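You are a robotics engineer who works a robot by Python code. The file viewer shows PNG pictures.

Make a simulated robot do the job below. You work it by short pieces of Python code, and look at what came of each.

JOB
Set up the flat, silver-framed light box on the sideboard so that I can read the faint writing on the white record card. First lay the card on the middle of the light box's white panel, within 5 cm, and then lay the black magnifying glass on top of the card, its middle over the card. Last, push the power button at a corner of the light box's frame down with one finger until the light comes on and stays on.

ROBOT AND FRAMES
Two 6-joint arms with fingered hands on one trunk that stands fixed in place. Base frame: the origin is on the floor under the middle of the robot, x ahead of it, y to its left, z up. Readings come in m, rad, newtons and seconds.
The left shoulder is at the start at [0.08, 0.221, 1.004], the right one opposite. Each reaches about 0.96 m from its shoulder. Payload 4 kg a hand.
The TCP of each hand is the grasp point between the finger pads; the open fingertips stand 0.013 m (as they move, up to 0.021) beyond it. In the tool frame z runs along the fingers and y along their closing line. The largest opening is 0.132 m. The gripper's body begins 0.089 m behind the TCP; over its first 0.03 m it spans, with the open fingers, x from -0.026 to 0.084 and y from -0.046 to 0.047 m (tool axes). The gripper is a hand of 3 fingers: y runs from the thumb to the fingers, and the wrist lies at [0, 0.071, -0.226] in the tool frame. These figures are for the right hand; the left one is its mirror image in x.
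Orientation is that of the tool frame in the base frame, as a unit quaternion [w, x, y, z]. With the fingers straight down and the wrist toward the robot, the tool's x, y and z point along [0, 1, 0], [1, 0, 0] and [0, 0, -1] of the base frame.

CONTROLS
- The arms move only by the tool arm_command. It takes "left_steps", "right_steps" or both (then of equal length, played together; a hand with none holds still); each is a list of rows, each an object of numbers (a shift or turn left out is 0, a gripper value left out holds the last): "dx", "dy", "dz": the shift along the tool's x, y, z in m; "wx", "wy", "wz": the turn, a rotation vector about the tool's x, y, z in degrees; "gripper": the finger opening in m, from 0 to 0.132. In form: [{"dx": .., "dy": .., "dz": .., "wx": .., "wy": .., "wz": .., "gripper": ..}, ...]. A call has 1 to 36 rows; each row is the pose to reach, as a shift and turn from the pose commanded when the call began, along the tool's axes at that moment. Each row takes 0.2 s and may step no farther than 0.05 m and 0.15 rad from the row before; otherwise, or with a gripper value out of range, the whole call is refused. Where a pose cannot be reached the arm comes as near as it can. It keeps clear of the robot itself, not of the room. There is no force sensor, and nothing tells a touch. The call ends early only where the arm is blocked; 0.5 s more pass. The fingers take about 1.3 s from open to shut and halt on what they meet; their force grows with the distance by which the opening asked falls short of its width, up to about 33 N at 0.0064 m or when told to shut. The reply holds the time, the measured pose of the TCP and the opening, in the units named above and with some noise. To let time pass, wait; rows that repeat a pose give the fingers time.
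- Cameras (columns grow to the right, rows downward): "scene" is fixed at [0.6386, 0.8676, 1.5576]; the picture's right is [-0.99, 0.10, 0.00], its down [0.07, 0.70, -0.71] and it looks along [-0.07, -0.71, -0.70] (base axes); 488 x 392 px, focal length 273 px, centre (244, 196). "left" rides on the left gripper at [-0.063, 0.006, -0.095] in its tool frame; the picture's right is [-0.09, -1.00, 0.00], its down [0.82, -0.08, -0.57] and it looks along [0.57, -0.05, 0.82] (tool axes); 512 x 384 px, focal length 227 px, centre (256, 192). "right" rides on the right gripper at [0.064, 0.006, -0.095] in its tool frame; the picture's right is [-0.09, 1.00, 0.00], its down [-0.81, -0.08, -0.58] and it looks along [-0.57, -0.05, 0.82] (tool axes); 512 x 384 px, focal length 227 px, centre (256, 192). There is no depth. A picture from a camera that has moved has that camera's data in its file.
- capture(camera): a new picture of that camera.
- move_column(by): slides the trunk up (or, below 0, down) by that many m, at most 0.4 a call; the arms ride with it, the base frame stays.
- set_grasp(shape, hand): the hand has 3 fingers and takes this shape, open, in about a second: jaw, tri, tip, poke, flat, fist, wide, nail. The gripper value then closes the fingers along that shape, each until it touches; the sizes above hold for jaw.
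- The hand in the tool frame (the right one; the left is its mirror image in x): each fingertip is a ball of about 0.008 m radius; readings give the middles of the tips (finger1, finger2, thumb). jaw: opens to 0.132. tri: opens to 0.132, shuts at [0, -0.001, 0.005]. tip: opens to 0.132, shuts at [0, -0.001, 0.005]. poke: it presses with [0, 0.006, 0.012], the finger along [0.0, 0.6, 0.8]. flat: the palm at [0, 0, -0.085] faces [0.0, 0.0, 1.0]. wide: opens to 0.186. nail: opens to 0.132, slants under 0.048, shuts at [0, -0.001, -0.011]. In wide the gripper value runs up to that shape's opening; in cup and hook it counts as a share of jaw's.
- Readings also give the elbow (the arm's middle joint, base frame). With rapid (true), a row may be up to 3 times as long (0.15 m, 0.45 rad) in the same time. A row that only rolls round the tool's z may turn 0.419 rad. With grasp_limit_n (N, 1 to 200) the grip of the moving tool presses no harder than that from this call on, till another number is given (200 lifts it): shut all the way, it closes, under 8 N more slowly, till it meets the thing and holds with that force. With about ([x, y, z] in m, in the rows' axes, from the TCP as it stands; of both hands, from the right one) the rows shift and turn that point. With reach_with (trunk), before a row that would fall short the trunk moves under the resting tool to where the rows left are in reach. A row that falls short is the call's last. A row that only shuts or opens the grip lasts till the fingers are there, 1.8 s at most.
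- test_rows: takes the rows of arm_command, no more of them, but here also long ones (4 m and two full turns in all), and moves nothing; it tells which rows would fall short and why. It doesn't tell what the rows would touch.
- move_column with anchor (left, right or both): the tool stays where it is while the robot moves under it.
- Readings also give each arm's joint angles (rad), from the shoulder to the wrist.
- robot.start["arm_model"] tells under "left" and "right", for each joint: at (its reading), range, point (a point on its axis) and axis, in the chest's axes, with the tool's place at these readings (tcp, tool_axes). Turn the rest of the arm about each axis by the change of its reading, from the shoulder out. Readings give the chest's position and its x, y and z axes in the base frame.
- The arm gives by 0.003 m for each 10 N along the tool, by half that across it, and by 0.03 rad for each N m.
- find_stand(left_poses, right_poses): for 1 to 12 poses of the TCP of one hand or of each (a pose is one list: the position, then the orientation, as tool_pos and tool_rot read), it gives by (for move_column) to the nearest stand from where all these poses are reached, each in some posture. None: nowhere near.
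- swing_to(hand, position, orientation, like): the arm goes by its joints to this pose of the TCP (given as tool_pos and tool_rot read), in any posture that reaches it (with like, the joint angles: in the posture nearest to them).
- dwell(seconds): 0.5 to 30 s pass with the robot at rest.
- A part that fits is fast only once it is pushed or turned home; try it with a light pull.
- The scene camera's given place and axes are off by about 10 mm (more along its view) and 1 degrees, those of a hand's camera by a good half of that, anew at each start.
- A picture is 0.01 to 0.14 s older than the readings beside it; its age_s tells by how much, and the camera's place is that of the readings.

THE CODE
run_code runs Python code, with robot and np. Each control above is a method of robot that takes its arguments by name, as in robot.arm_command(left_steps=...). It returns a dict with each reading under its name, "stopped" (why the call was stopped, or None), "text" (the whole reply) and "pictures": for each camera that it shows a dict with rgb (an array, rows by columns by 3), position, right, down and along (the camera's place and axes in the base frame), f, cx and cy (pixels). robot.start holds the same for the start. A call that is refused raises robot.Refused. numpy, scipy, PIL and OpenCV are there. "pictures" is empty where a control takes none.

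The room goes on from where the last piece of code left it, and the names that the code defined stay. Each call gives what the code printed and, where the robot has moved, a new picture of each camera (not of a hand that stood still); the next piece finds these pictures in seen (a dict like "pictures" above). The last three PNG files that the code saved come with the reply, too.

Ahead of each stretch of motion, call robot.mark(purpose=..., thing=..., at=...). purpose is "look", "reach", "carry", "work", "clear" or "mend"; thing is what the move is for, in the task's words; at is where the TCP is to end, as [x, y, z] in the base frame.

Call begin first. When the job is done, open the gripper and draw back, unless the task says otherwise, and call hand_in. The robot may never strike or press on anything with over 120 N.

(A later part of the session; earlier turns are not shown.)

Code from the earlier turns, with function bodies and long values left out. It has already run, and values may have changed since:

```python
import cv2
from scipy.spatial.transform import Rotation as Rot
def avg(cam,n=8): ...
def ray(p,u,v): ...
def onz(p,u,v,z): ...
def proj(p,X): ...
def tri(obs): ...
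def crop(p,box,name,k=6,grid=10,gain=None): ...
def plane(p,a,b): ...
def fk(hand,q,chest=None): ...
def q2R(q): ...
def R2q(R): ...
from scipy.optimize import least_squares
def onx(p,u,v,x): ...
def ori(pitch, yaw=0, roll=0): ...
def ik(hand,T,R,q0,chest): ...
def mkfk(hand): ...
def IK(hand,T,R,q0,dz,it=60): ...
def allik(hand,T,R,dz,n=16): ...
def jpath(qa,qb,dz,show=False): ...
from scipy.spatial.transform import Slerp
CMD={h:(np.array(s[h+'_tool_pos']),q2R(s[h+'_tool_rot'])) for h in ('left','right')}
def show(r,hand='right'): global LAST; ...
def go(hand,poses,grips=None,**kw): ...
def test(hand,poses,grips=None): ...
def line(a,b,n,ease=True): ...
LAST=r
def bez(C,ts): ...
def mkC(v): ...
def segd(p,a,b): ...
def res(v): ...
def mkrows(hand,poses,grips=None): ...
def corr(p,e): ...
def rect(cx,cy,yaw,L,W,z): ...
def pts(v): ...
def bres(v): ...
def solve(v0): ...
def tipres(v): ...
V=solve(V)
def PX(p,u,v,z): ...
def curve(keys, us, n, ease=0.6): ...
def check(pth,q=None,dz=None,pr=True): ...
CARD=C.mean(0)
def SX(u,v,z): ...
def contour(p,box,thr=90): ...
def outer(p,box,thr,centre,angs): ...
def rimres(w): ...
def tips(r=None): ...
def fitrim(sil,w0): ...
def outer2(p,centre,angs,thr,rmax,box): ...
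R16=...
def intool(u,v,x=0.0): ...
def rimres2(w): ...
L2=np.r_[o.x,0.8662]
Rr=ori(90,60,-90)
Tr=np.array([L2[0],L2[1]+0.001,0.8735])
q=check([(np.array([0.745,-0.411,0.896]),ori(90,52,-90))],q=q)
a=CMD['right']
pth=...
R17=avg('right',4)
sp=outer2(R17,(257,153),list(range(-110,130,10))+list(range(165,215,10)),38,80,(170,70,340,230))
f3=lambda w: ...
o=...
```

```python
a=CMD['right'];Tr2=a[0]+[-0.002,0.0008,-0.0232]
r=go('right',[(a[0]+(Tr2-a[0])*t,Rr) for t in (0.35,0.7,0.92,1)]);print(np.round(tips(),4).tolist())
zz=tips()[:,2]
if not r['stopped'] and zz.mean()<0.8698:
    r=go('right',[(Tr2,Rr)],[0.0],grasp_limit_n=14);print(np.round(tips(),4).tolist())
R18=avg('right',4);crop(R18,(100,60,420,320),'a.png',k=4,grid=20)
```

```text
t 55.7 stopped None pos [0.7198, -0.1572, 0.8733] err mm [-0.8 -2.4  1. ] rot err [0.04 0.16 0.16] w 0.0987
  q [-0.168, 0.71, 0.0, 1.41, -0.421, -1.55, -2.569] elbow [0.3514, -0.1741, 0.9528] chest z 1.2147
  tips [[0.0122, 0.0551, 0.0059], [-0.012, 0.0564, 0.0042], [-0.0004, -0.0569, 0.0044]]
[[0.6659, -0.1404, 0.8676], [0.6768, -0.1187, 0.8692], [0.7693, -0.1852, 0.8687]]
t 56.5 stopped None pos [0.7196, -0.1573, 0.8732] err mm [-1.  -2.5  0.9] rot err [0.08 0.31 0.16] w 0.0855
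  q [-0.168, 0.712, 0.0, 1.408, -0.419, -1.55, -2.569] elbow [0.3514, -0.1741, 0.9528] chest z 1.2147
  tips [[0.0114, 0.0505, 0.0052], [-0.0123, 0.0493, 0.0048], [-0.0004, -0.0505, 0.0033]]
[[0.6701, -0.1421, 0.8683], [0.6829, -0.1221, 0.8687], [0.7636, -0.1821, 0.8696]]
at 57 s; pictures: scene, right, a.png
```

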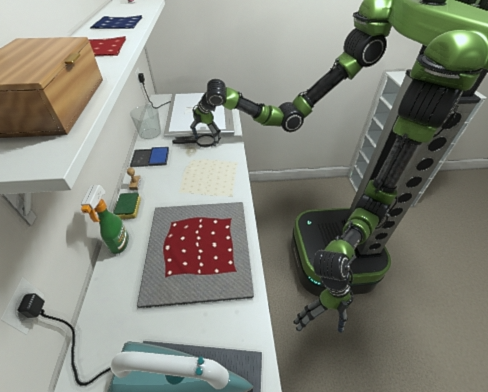

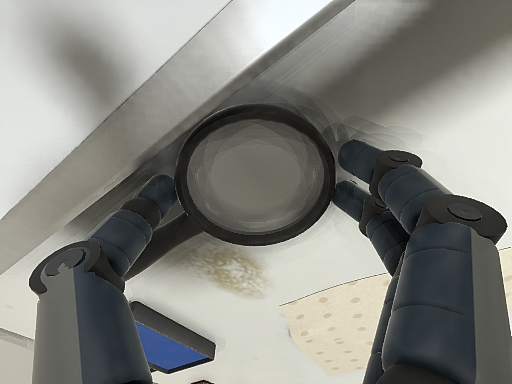

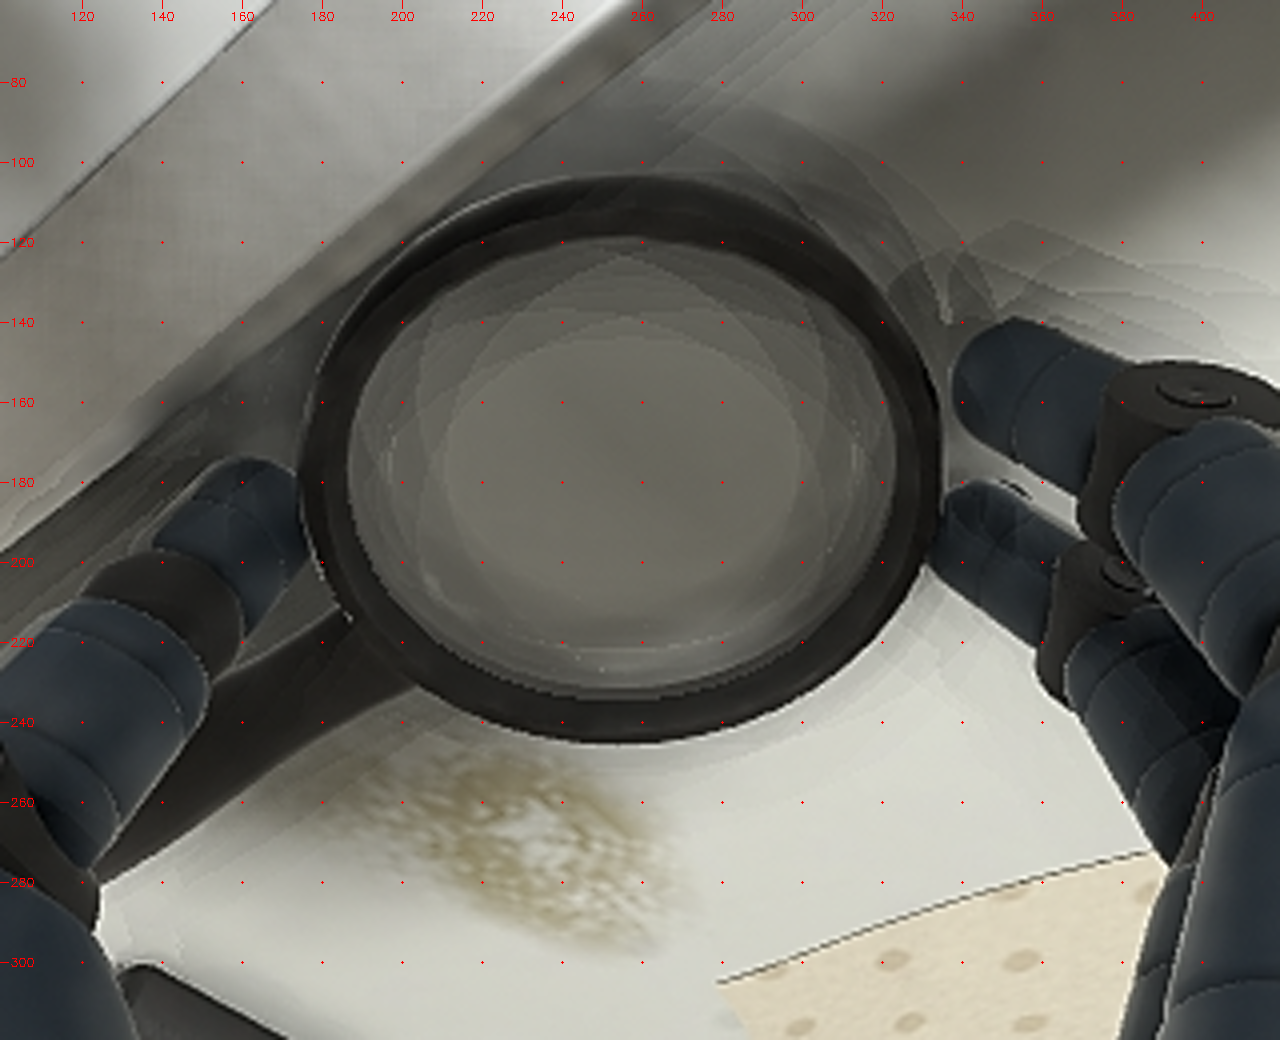

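```python
r=robot.capture(camera='right');print(r['text'])
crop(r['pictures']['right'],(300,120,400,240),'a.png',k=8,gain=(0,160))
```

```text
taken
at 57 s; pictures: a.png
```

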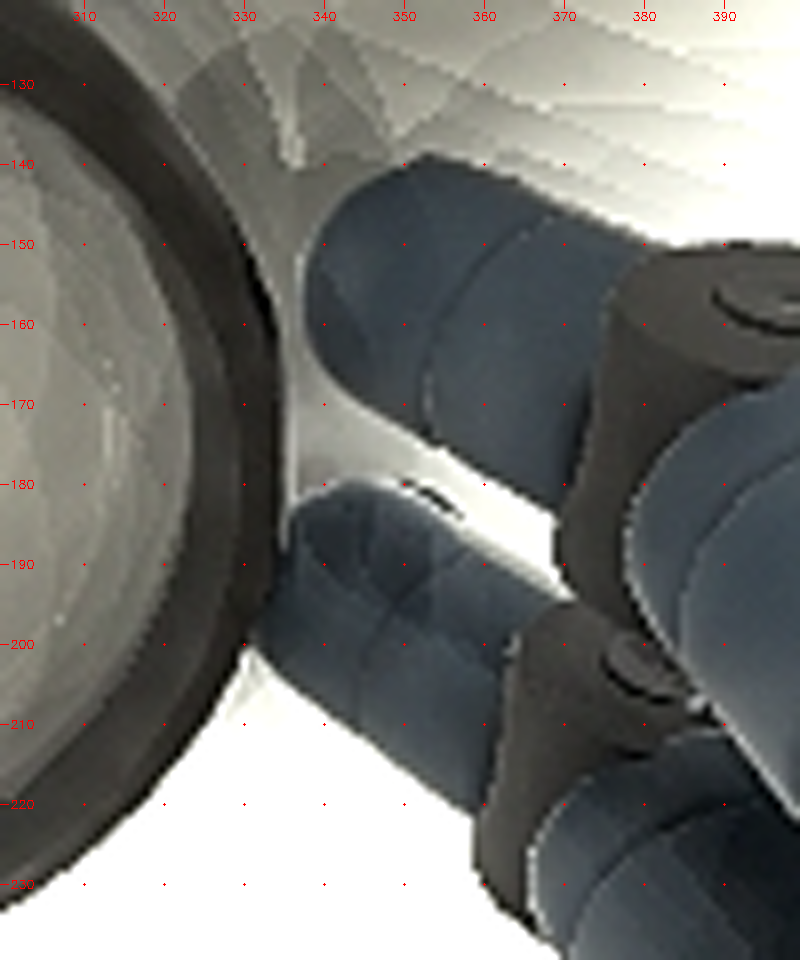

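```python
Tr3=Tr2+[0,0.0005,0.003]
r=go('right',[(Tr3,Rr),(Tr3,Rr)],[0.0,0.0],grasp_limit_n=20);print(np.round(tips(),4).tolist())
R19=avg('right',3);crop(R19,(100,60,420,320),'a.png',k=4,grid=20)
```

```text
t 57.6 stopped None pos [0.7206, -0.1579, 0.8767] err mm [-0.  -3.6  1.4] rot err [-0.02  0.26  0.16] w 0.0757
  q [-0.168, 0.714, 0.0, 1.41, -0.421, -1.553, -2.571] elbow [0.3507, -0.1745, 0.9569] chest z 1.2147
  tips [[0.0117, 0.0437, 0.0054], [-0.0119, 0.0455, 0.0052], [-0.0001, -0.0478, 0.0044]]
[[0.6768, -0.1463, 0.8715], [0.687, -0.1249, 0.8716], [0.7621, -0.1816, 0.8721]]
at 58 s; pictures: scene, right, a.png
```

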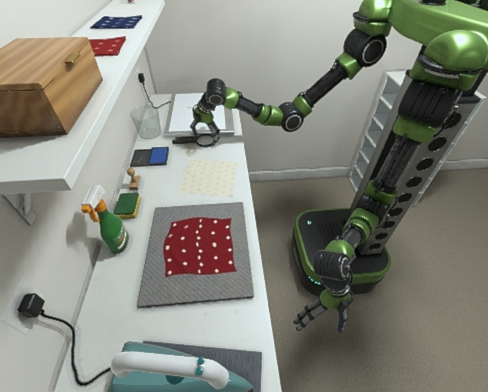

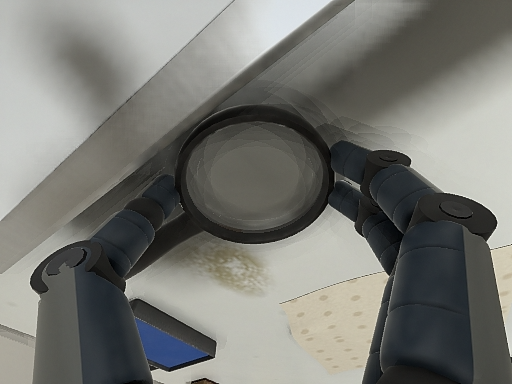

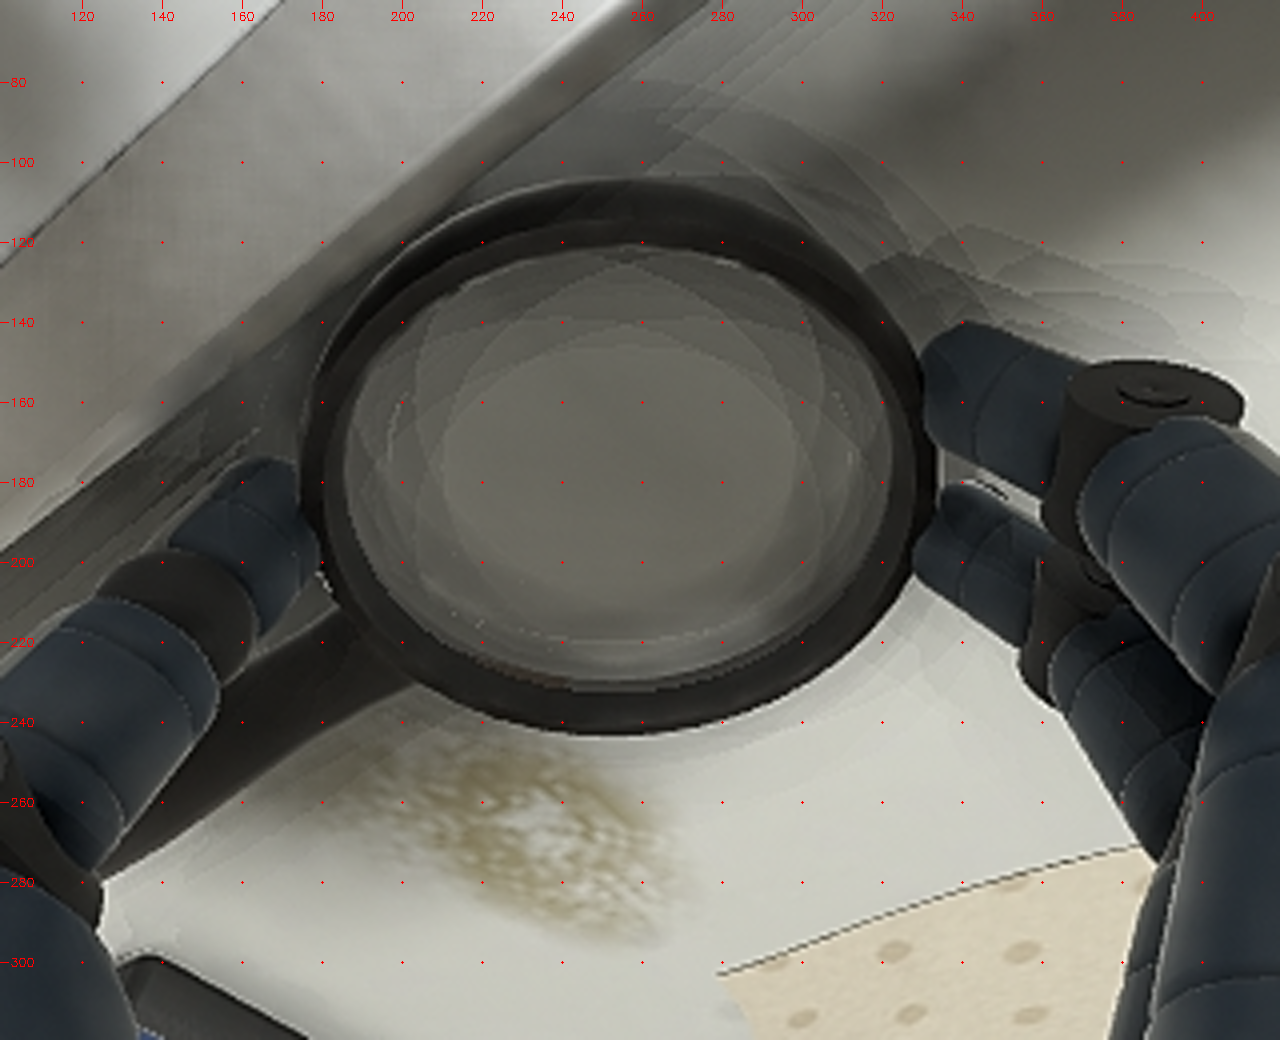

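```python
from scipy.ndimage import map_coordinates,gaussian_filter
def edgepts(p,centre,angs,r0,r1,sign=1):
    g=gaussian_filter(p['rgb'].mean(2).astype(float),0.6);out=[]
    for a_ in np.radians(angs):
        rr=np.arange(r0,r1,0.1);u=centre[0]+rr*np.cos(a_)*80/71;v=centre[1]+rr*np.sin(a_)
        val=map_coordinates(g,[v,u],order=3);i=np.argmax(sign*np.gradient(val));out.append((u[i],v[i]))
    return np.array(out)
def fitring(p,w0,centre=(255,174),ao=None,plot=None):
    pc=corr(p,V[6:12]);th=np.linspace(0,2*np.pi,240,endpoint=False)
    so=edgepts(p,centre,ao or (list(range(-165,-24,8))+list(range(34,130,8))),64,77)
    si=edgepts(p,centre,list(range(-180,180,10)),48,65,-1)
    def circ(w,Rr_,z):
        Rm_=Rot.from_rotvec([w[3],w[4],0]).as_matrix()
        X=(Rm_@np.c_[Rr_*np.cos(th),Rr_*np.sin(th),np.full(240,z)].T).T+w[:3]-pc['position'];al=X@pc['along']
        return (np.c_[pc['cx']+pc['f']*(X@pc['right'])/al,pc['cy']+pc['f']*(X@pc['down'])/al]-.5).astype(np.float32)
    def f(w):
        H=cv2.convexHull(np.vstack([circ(w,0.0415,-0.0055),circ(w,0.0415,0.0055)]))
        I1,I2=circ(w,0.0375,0.0055),circ(w,0.0375,-0.0055)
        return np.array([cv2.pointPolygonTest(H,(float(u),float(v)),True) for u,v in so]+[min(cv2.pointPolygonTest(I1,(float(u),float(v)),True),cv2.pointPolygonTest(I2,(float(u),float(v)),True)) for u,v in si])
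    st=np.array([2e-4]*3+[3e-3]*2)
    o=least_squares(f,w0,x_scale=st,loss='cauchy',f_scale=0.6,jac=lambda w:np.array([(f(w+d)-f(w-d))/(2*d.sum()) for d in np.diag(st)]).T)
    print('ring',np.round(o.x[:3],4).tolist(),'tilt x,y',np.degrees(o.x[3:]).round(1),'med res',np.median(abs(o.fun)).round(2));return o.x
def onwall(w,tp):
    Rm_=Rot.from_rotvec([w[3],w[4],0]).as_matrix();X=(tp-w[:3])@Rm_;print('  tips: radius',np.round(np.linalg.norm(X[:,:2],axis=1),4).tolist(),'height over mid',np.round(X[:,2],4).tolist())
w18=fitring(R18,np.array([0.721,-0.157,0.8666,0,0]));onwall(w18,np.array([[0.6701,-0.1421,0.8683],[0.6829,-0.1221,0.8687],[0.7636,-0.1821,0.8696]]))
w19=fitring(R19,np.array([0.721,-0.157,0.8686,0,0]));onwall(w19,tips())
```

```text
ring [0.7208, -0.1571, 0.8694] tilt x,y [-1.8 -1.9] med res 0.61
  tips: radius [0.0529, 0.0516, 0.0495] height over mid [0.001, 0.0016, -0.002]
ring [0.7216, -0.1577, 0.8705] tilt x,y [-2.9 -0.7] med res 0.67
  tips: radius [0.0462, 0.0475, 0.047] height over mid [0.0021, 0.0032, -0.0002]
at 58 s; pictures: none, as the robot has not moved
```

```python
Rr2=Rr@Rot.from_euler('x',-1.0,degrees=True).as_matrix()
Tr4=Tr2+[0,0.0015,0.0004]
r=go('right',[(Tr3,Rr),(Tr4,Rr2)],[0.089,0.089]);print(np.round(tips(),4).tolist())
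zz=tips()[:,2]
if zz.min()>0.8675 and zz.max()<0.8705:
    r=go('right',[(Tr4,Rr2),(Tr4,Rr2)],[0.0,0.0],grasp_limit_n=20);print(np.round(tips(),4).tolist())
R20=avg('right',3);crop(R20,(100,60,420,320),'a.png',k=4,grid=20)
```

```text
t 59.1 stopped None pos [0.7195, -0.1569, 0.8742] err mm [-1.1 -3.6  1.5] rot err [-0.08 -0.23  0.1 ] w 0.0893
  q [-0.166, 0.717, 0.0, 1.401, -0.414, -1.553, -2.567] elbow [0.3513, -0.1762, 0.9574] chest z 1.2147
  tips [[0.0121, 0.0514, 0.0041], [-0.0122, 0.0524, 0.0046], [-0.0006, -0.0537, 0.004]]
[[0.6689, -0.1417, 0.8708], [0.6801, -0.1202, 0.8703], [0.7663, -0.1831, 0.8695]]
at 59 s; pictures: scene, right, a.png
```

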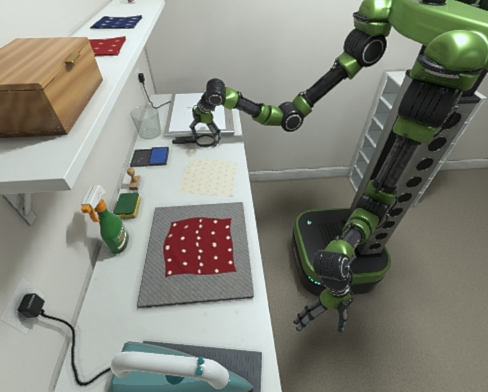

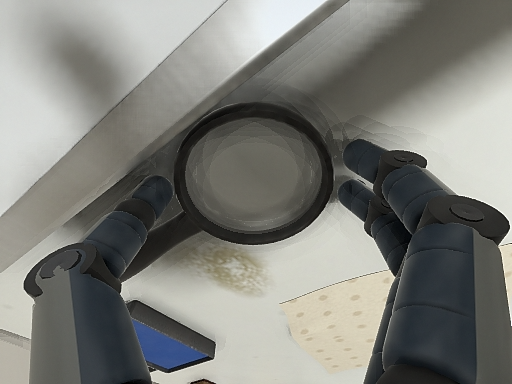

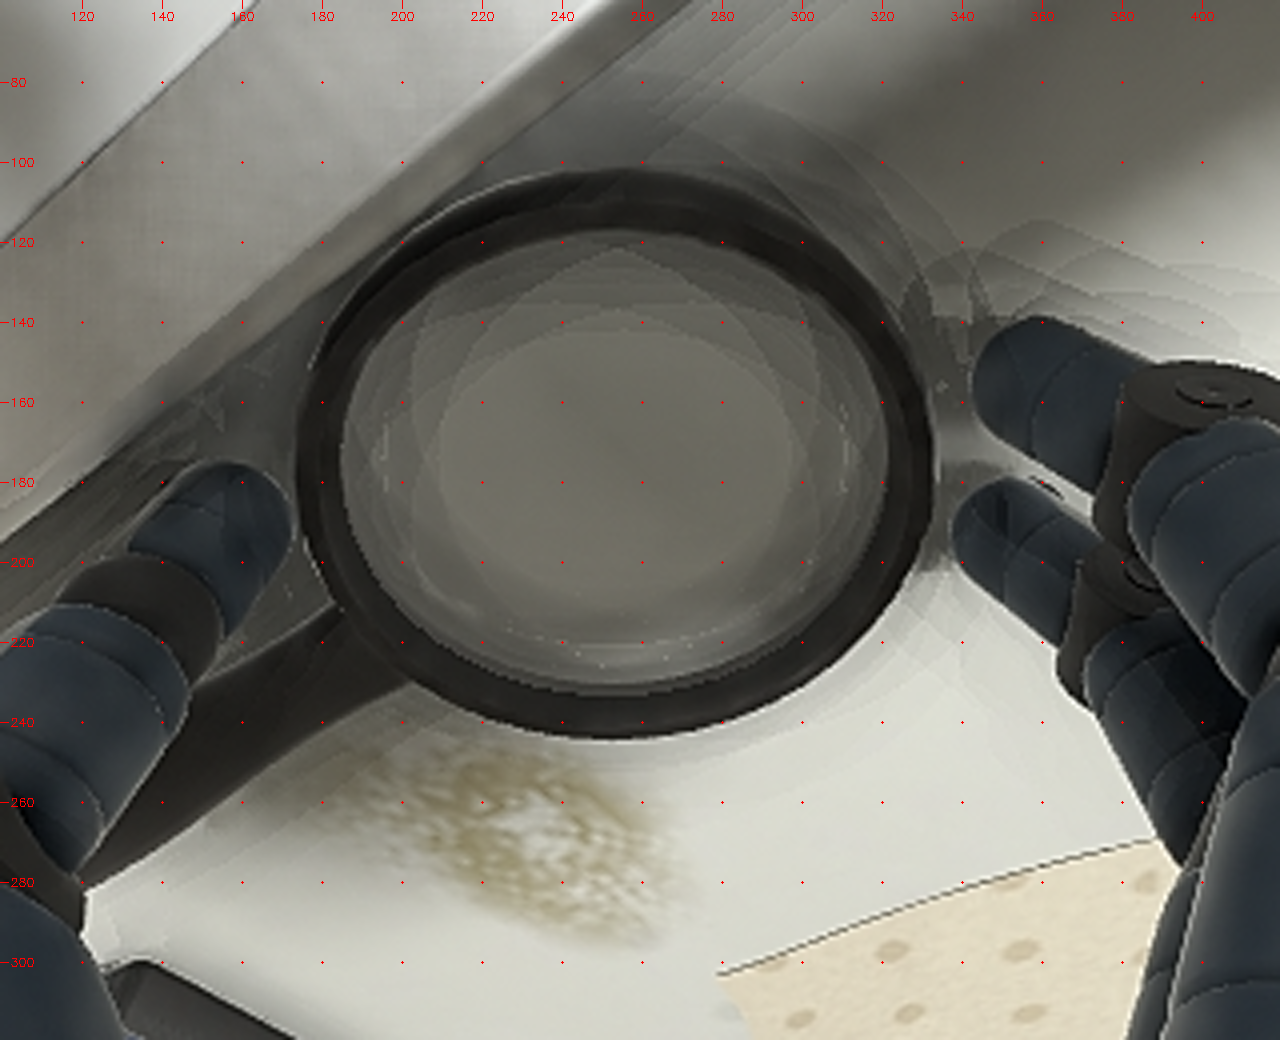

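```python
Tr5=Tr4+[0.0008,0,-0.001]
r=go('right',[(Tr5,Rr2),(Tr5,Rr2),(Tr5,Rr2)],[0.089,0.0,0.0],grasp_limit_n=20);print(np.round(tips(),4).tolist())
R21=avg('right',3);crop(R21,(100,60,420,320),'a.png',k=4,grid=20)
w21=fitring(R21,np.array([0.721,-0.157,0.8666,0,0]));onwall(w21,tips())
```

```text
t 60.5 stopped None pos [0.721, -0.1567, 0.8731] err mm [-0.4 -3.4  1.4] rot err [-0.08 -0.23  0.1 ] w 0.0749
  q [-0.166, 0.717, 0.0, 1.4, -0.412, -1.552, -2.566] elbow [0.3503, -0.177, 0.9583] chest z 1.2147
  tips [[0.0121, 0.0456, 0.0056], [-0.0121, 0.0472, 0.0054], [-0.0001, -0.0476, 0.0028]]
[[0.6754, -0.1444, 0.8681], [0.6861, -0.1226, 0.8683], [0.7623, -0.1803, 0.8697]]
ring [0.72, -0.1564, 0.8684] tilt x,y [-1.8 -1.7] med res 0.58
  tips: radius [0.0461, 0.0478, 0.0486] height over mid [0.0014, 0.002, -0.0007]
at 60 s; pictures: scene, right, a.png
```

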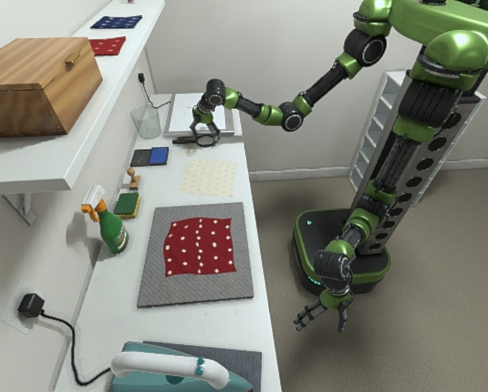

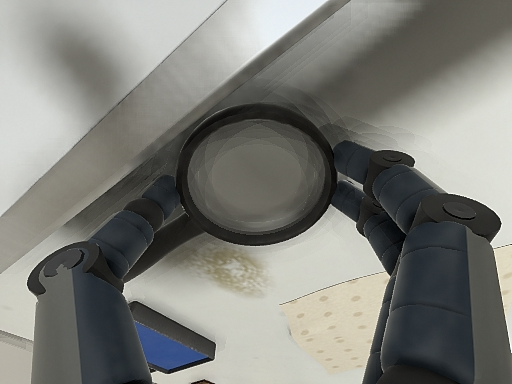

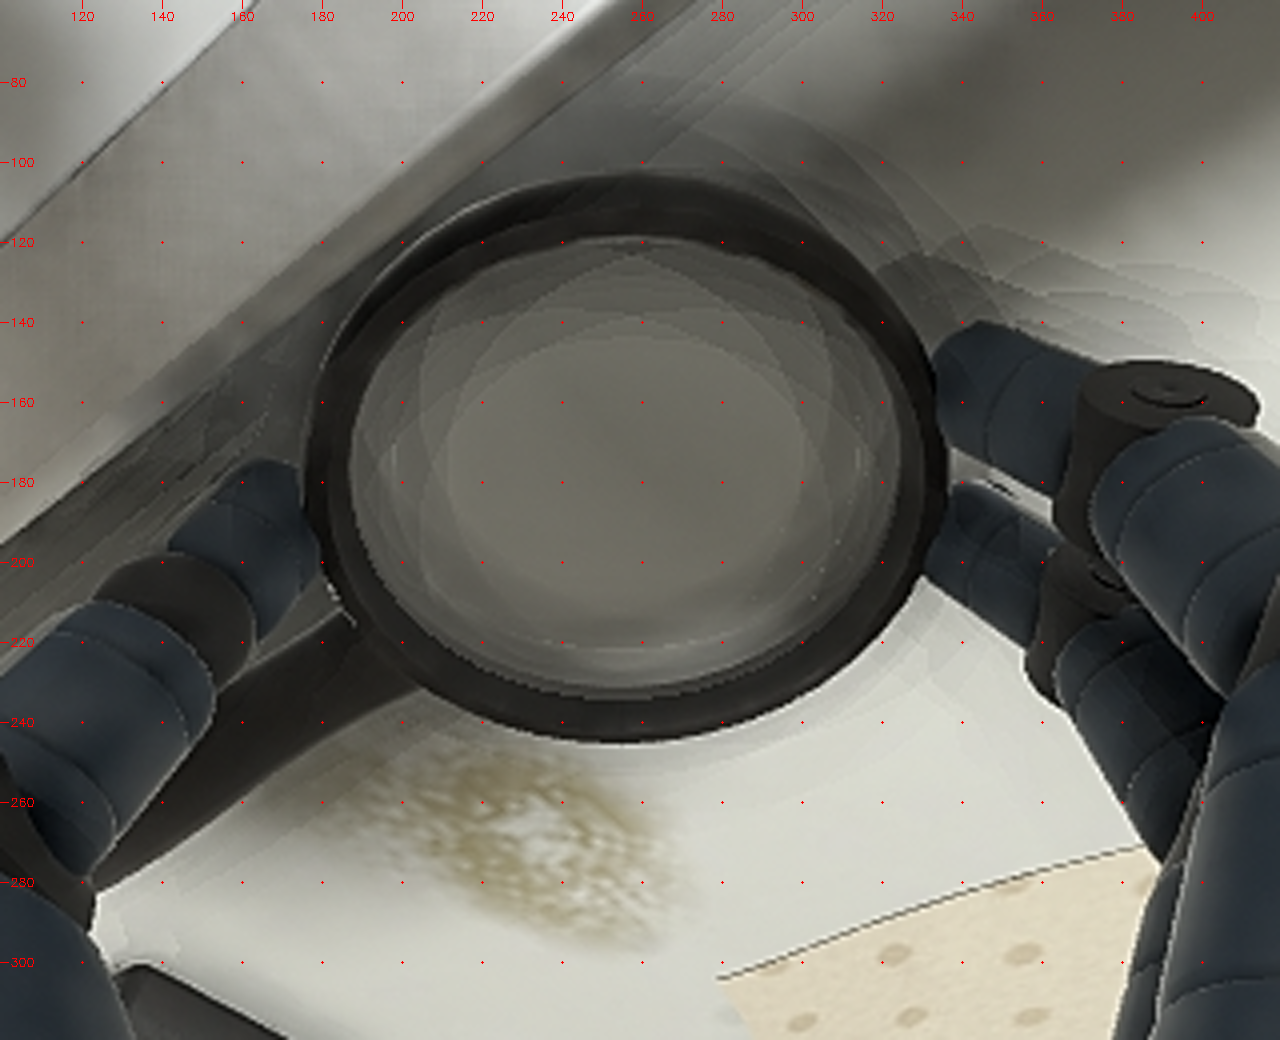

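```python
robot.mark(purpose='carry',thing='black magnifying glass',at=[0.746,-0.411,0.896])
r=go('right',[(Tr5+[0,y,z],Rr2) for y,z in [(0.001,0.005),(0.003,0.015),(0.003,0.028),(0.002,0.038)]]);print(np.round(tips(),4).tolist())
R22=avg('right',3);crop(R22,(100,60,420,320),'a.png',k=4,grid=20)
w22=fitring(R22,np.array([0.721,-0.157,0.9046,0,0]));onwall(w22,tips())
S5=avg('scene',5);crop(S5,(160,112,235,155),'b.png',k=14,grid=5)
```

```text
t 61.8 stopped None pos [0.7214, -0.154, 0.9095] err mm [-0.  -2.7 -0.2] rot err [0.01 0.09 0.  ] w 0.0741
  q [-0.169, 0.768, 0.0, 1.417, -0.414, -1.621, -2.592] elbow [0.3651, -0.1726, 0.9697] chest z 1.2147
  tips [[0.0115, 0.0451, 0.005], [-0.0122, 0.046, 0.0052], [-0.0001, -0.0476, 0.0028]]
[[0.6765, -0.1414, 0.9054], [0.6876, -0.1204, 0.9052], [0.7626, -0.1777, 0.9058]]
ring [0.7208, -0.1538, 0.9063] tilt x,y [ 0.1 -1.4] med res 0.4
  tips: radius [0.046, 0.0471, 0.0481] height over mid [0.0001, -0.0004, -0.0015]
at 62 s; pictures: scene, right, a.png, b.png
```

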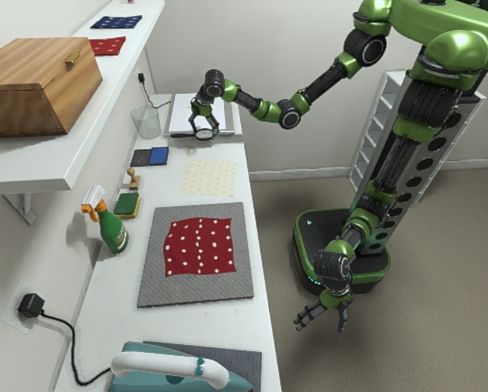

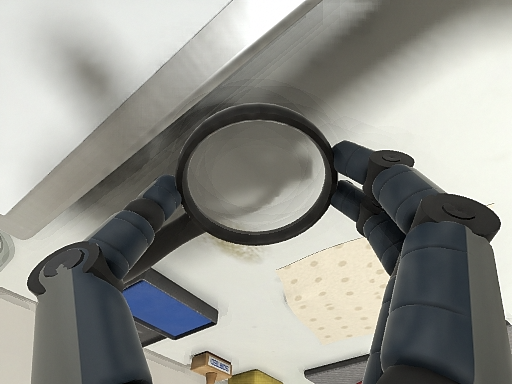

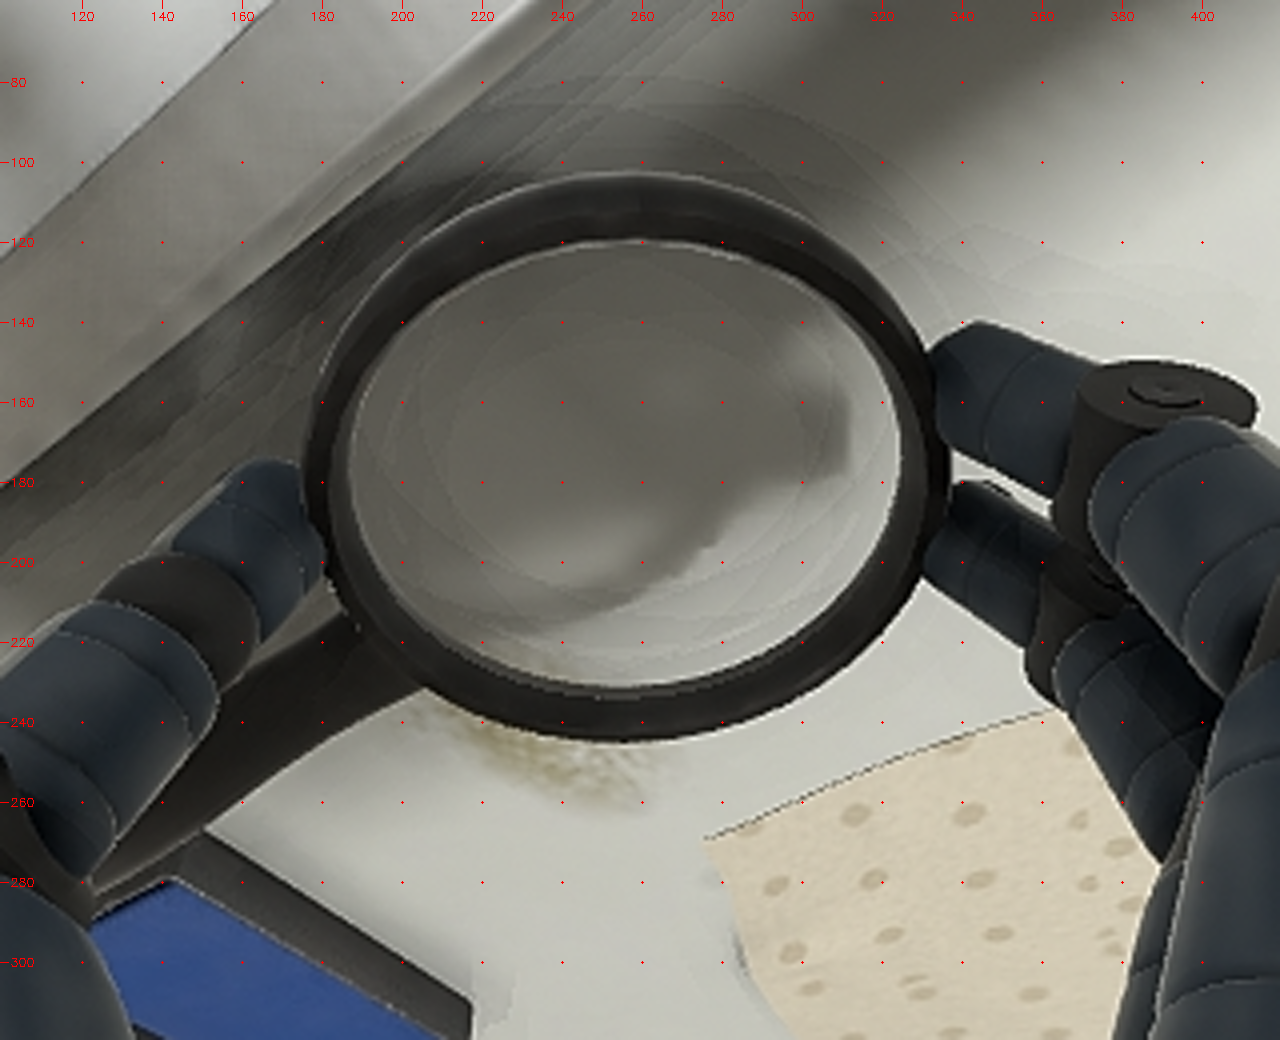

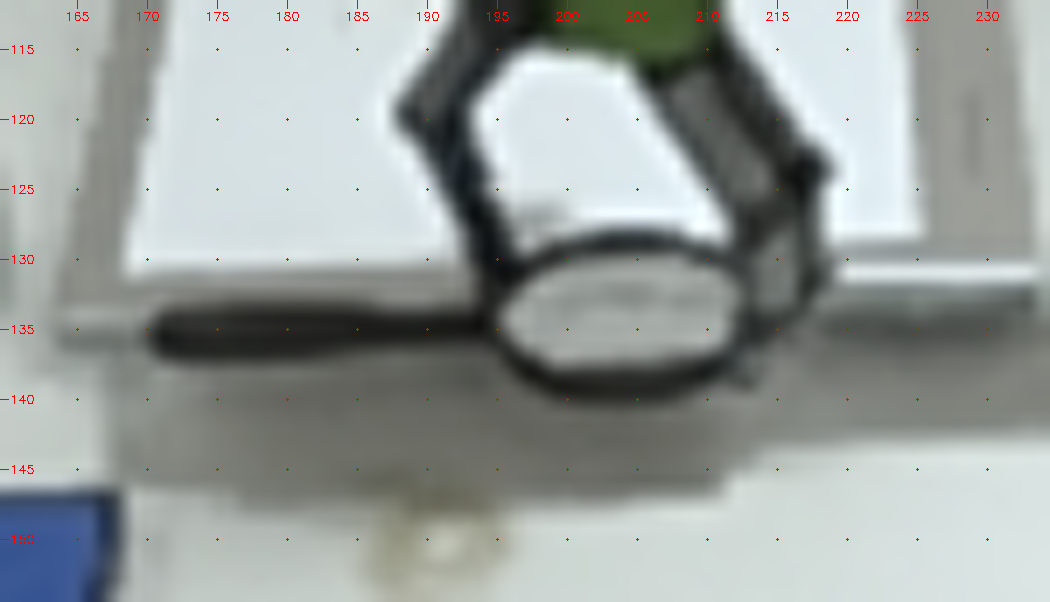

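```python
a=CMD['right']
Tm=np.array([CARD[0]-0.020,CARD[1]+0.002,0.8945])
keys=[a,(np.array([0.728,-0.23,0.914]),Rr2),(Tm+[-0.002,0.025,0.017],Rr2),(Tm+[0,0,0.006],Rr2)]
pth=curve(keys,[0,0.3,0.87,1],10)
check(pth,pr=False);t=test('right',pth+[(Tm,Rr2)])
if 'every row is in reach' in t['text']:
    robot.mark(purpose='carry',thing='black magnifying glass',at=Tm.tolist())
    r=go('right',pth);print(np.round(tips(),4).tolist())
    R23=avg('right',3);crop(R23,(100,60,420,320),'a.png',k=4,grid=20)
    w23=fitring(R23,np.array([0.745,-0.411,0.896,0,0]));onwall(w23,tips())
```

```text
every row is in reach
right fingertips at the last pose, as now bent (base frame): [[0.7, -0.399, 0.891], [0.711, -0.378, 0.891], [0.786, -0.435, 0.891]]
t 64.9 stopped None pos [0.7477, -0.4121, 0.8999] err mm [ 2.  -2.9 -0.6] rot err [0.01 0.09 0.  ] w 0.074
  q [0.255, 0.857, 0.0, 1.216, -0.169, -1.41, -2.904] elbow [0.3767, -0.2973, 0.998] chest z 1.2136
  tips [[0.0115, 0.0451, 0.005], [-0.0122, 0.046, 0.0052], [-0.0001, -0.0476, 0.0028]]
[[0.7028, -0.3995, 0.8958], [0.7139, -0.3785, 0.8956], [0.7889, -0.4358, 0.8962]]
ring [0.7473, -0.4097, 0.8957] tilt x,y [-1.3 -0.9] med res 0.61
  tips: radius [0.0457, 0.0457, 0.0491] height over mid [0.001, 0.0011, -0.0008]
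at 65 s; pictures: scene, right, a.png
```

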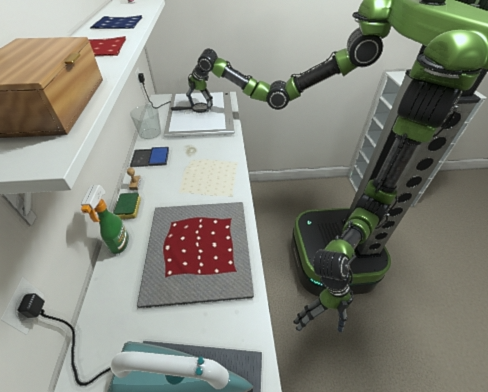

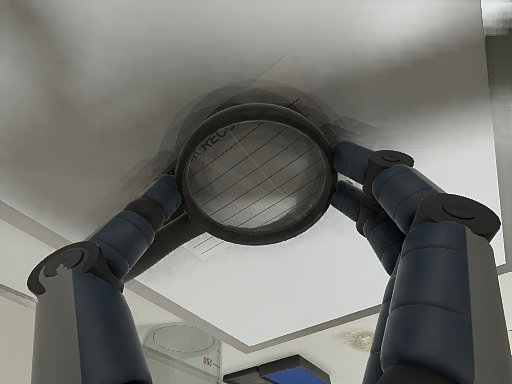

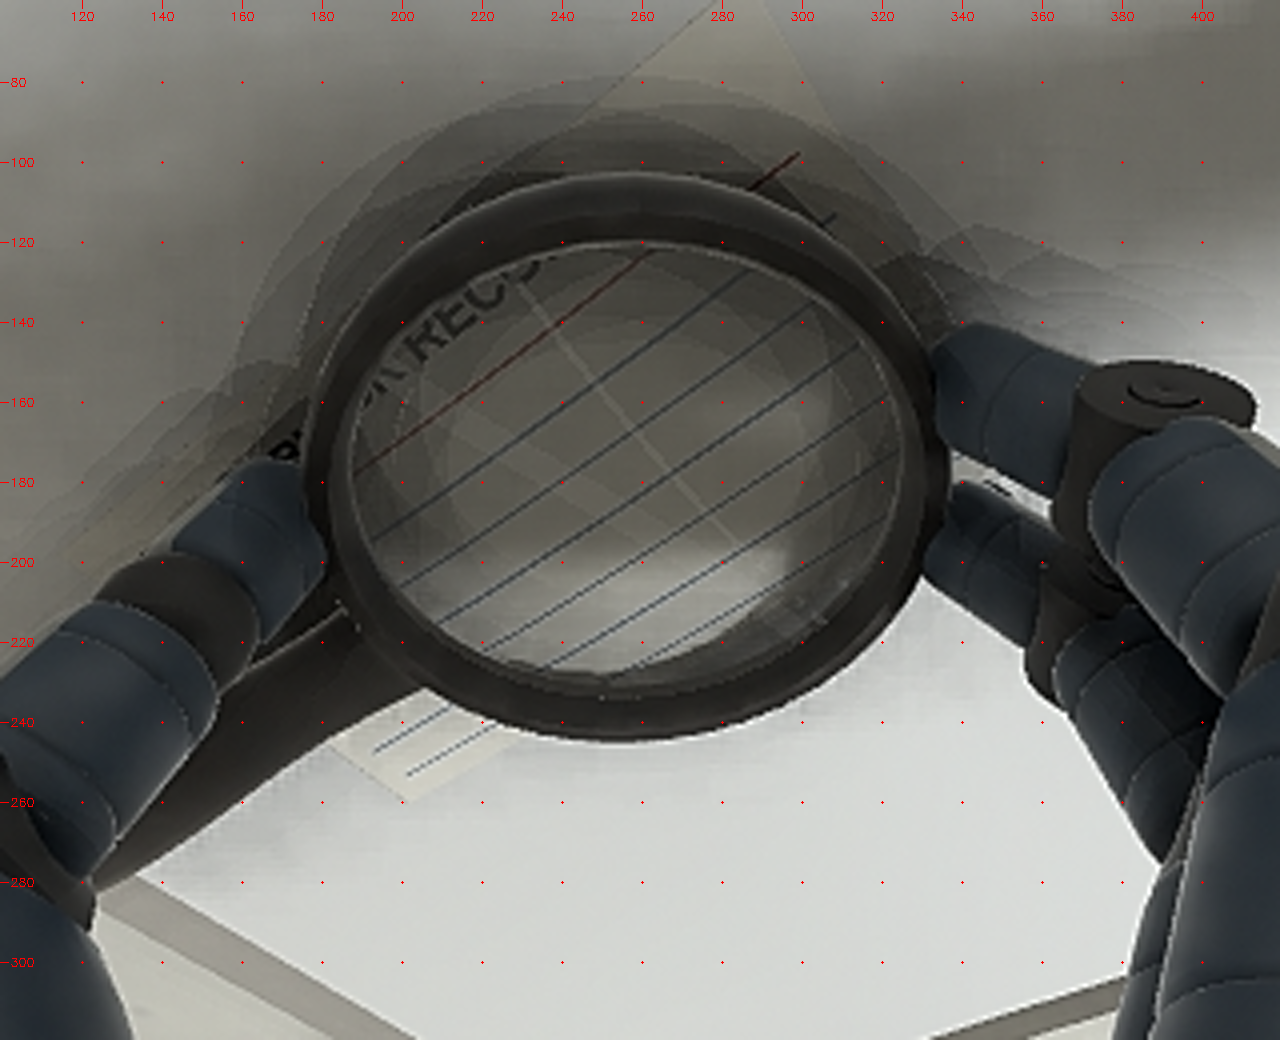

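```python
print(PX(R23,286,53.5,0.882),PX(R23,202,260,0.882))
a=CMD['right'];Tm2=a[0]+[-0.001,0.0005,-0.0046]
r=go('right',[(a[0]+(Tm2-a[0])*0.6,Rr2),(Tm2,Rr2)]);print(np.round(tips(),4).tolist())
if not r['stopped'] and r['right_tool_pos'][2]<0.8972:
    robot.mark(purpose='clear',thing='black magnifying glass',at=(Tm2+[0,0,0.05]).tolist())
    r=go('right',[(Tm2,Rr2)],[0.098]);print(np.round(tips(),4).tolist())
    R24=avg('right',3);crop(R24,(100,40,420,300),'a.png',k=4,grid=20)
```

```text
[ 0.702 -0.451  0.882] [ 0.828 -0.37   0.882]
t 65.6 stopped None pos [0.7452, -0.4102, 0.8966] err mm [ 0.5 -1.5  0.7] rot err [0.01 0.09 0.  ] w 0.074
  q [0.255, 0.846, 0.0, 1.227, -0.169, -1.41, -2.904] elbow [0.3758, -0.2973, 0.9955] chest z 1.2136
  tips [[0.0115, 0.0451, 0.005], [-0.0122, 0.046, 0.0052], [-0.0001, -0.0476, 0.0028]]
[[0.7003, -0.3976, 0.8925], [0.7114, -0.3766, 0.8923], [0.7864, -0.4339, 0.8929]]
t 66.9 stopped None pos [0.7453, -0.41, 0.8968] err mm [ 0.6 -1.3  0.9] rot err [ 0.06 -0.01  0.  ] w 0.0989
  q [0.255, 0.846, 0.0, 1.227, -0.169, -1.408, -2.904] elbow [0.3758, -0.2973, 0.9955] chest z 1.2136
  tips [[0.0124, 0.0573, 0.0055], [-0.0116, 0.0577, 0.0046], [-0.0003, -0.058, 0.004]]
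[[0.6894, -0.392, 0.8923], [0.7011, -0.3711, 0.8932], [0.7956, -0.4387, 0.8918]]
at 67 s; pictures: scene, right, a.png
```

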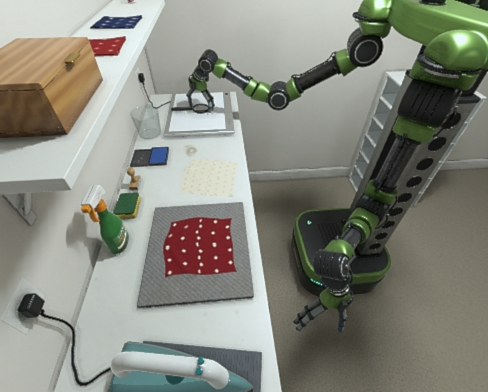

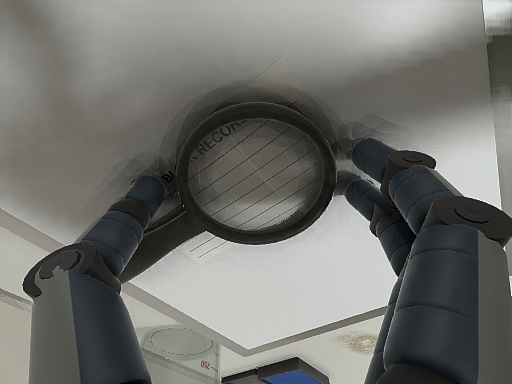

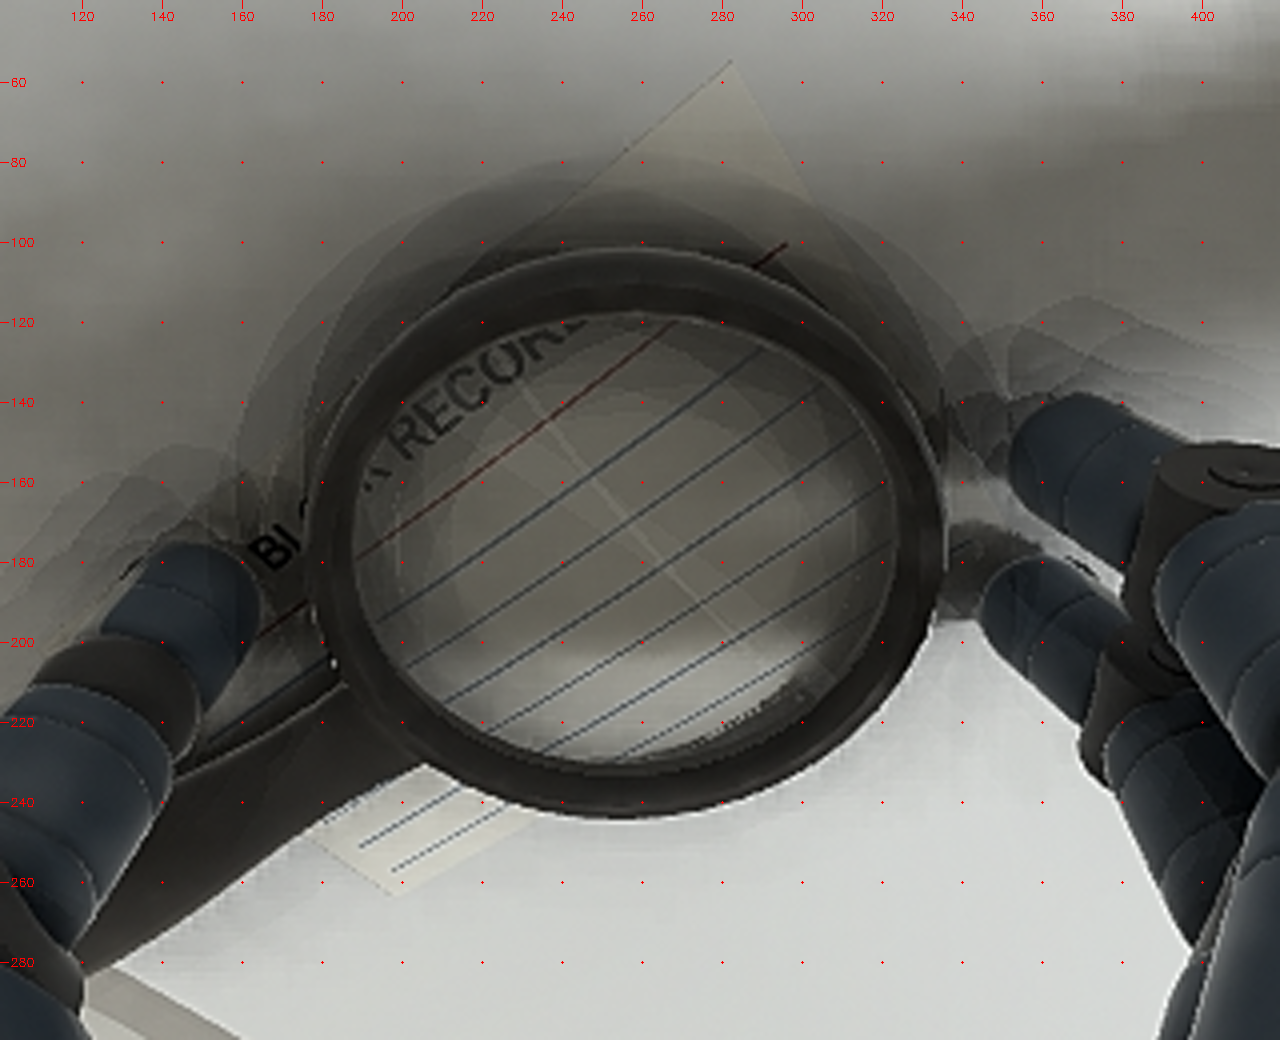

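```python
BT=np.array([V[24],V[25],0.884]);print(BT)
Rb=ori(90,25,-90)@Rot.from_euler('x',8,degrees=True).as_matrix();print(Rb.T)
a=CMD['right'];hov=(BT+[0.002,0.004,0.05],Rb)
keys=[a,(a[0]+[-0.001,-0.001,0.032],Rr2),(np.array([0.69,-0.48,0.948]),Slerp([0,1],Rot.from_matrix([Rr2,Rb]))(0.5).as_matrix()),hov]
pth=curve(keys,[0,0.22,0.6,1],13)
check(pth+[(BT,Rb)]);t=test('right',pth+[(BT,Rb)])
if 'every row is in reach' in t['text']:
    robot.mark(purpose='reach',thing='power button',at=(BT+[0,0,0.013]).tolist())
    r=go('right',pth)
    r=robot.set_grasp(shape='poke',hand='right');show(r);print(np.round(tips(),4).tolist())
    R25=avg('right',4);crop(R25,(140,40,380,260),'a.png',k=5,grid=20)
    S6=avg('scene',6);crop(S6,(160,70,250,140),'b.png',k=13)
```

```text
[ 0.609 -0.578  0.884]
[[-0.906 -0.423 -0.   ]
 [-0.419  0.897 -0.139]
 [ 0.059 -0.126 -0.99 ]]
[ 0.745 -0.409  0.903] [ 0.25   0.853  1.226 -0.174 -1.42  -2.901] 0.0 el [ 0.38  -0.297  0.996] step 0.007 0.0
[ 0.744 -0.409  0.913] [ 0.25   0.864  1.234 -0.173 -1.44  -2.905] 0.0001 el [ 0.382 -0.298  1.   ] step 0.01 0.0
[ 0.744 -0.409  0.923] [ 0.251  0.877  1.242 -0.172 -1.46  -2.909] 0.0001 el [ 0.385 -0.298  1.004] step 0.01 0.0
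[ 0.742 -0.411  0.931] [ 0.253  0.883  1.253 -0.175 -1.476 -2.909] 0.0001 el [ 0.386 -0.3    1.006] step 0.008 0.006
[ 0.733 -0.424  0.938] [ 0.268  0.872  1.296 -0.206 -1.501 -2.884] 0.0 el [ 0.382 -0.303  1.002] step 0.017 0.057
[ 0.717 -0.445  0.944] [ 0.293  0.848  1.359 -0.26  -1.529 -2.839] 0.0 el [ 0.375 -0.309  0.995] step 0.027 0.099
[ 0.699 -0.469  0.948] [ 0.323  0.82   1.419 -0.317 -1.552 -2.794] 0.0 el [ 0.366 -0.316  0.986] step 0.031 0.107
[ 0.682 -0.49   0.948] [ 0.353  0.795  1.465 -0.357 -1.565 -2.763] 0.0 el [ 0.358 -0.323  0.979] step 0.027 0.084
[ 0.665 -0.511  0.947] [ 0.384  0.771  1.504 -0.39  -1.573 -2.738] 0.0 el [ 0.349 -0.329  0.972] step 0.027 0.075
[ 0.648 -0.531  0.944] [ 0.417  0.747  1.538 -0.417 -1.575 -2.717] 0.0 el [ 0.34  -0.335  0.965] step 0.026 0.067
[ 0.633 -0.548  0.941] [ 0.447  0.726  1.564 -0.438 -1.573 -2.699] 0.0 el [ 0.332 -0.341  0.959] step 0.024 0.058
[ 0.62  -0.563  0.937] [ 0.473  0.708  1.582 -0.453 -1.569 -2.685] 0.0 el [ 0.325 -0.345  0.954] step 0.02 0.046
[ 0.611 -0.574  0.934] [ 0.492  0.695  1.594 -0.462 -1.564 -2.676] 0.0002 el [ 0.319 -0.348  0.951] step 0.014 0.031
[ 0.609 -0.578  0.884] [ 0.501  0.624  1.557 -0.46  -1.464 -2.633] 0.0 el [ 0.301 -0.341  0.932] step 0.05 0.0
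every row is in reach
right fingertips at the last pose, as now bent (base frame): [[0.574, -0.535, 0.872], [0.595, -0.525, 0.872], [0.633, -0.633, 0.889]]
t 70.1 stopped None pos [0.6115, -0.5765, 0.9346] err mm [ 0.7 -2.6  0.6] rot err [-0.31 -0.16  0.26] w 0.0991
  q [0.496, 0.7, 0.0, 1.592, -0.459, -1.559, -2.677] elbow [0.3193, -0.3497, 0.9518] chest z 1.2146
  tips [[0.0124, 0.0573, 0.0055], [-0.0116, 0.0577, 0.0046], [-0.0003, -0.058, 0.004]]
t 71.7 stopped None pos [0.6116, -0.5767, 0.9347] err mm [ 0.8 -2.8  0.7] rot err [-0.34 -0.05  0.25] w 0.0
  q [0.496, 0.702, 0.0, 1.59, -0.459, -1.559, -2.679] elbow [0.319, -0.3514, 0.9556] chest z 1.2146
  tips [[0.0111, 0.0135, -0.0213], [-0.012, 0.0129, -0.0207], [0.0003, 0.0256, -0.0126]]
[[0.5946, -0.5665, 0.9538], [0.6158, -0.5573, 0.9533], [0.5998, -0.5523, 0.9435]]
at 72 s; pictures: scene, right, a.png, b.png
```

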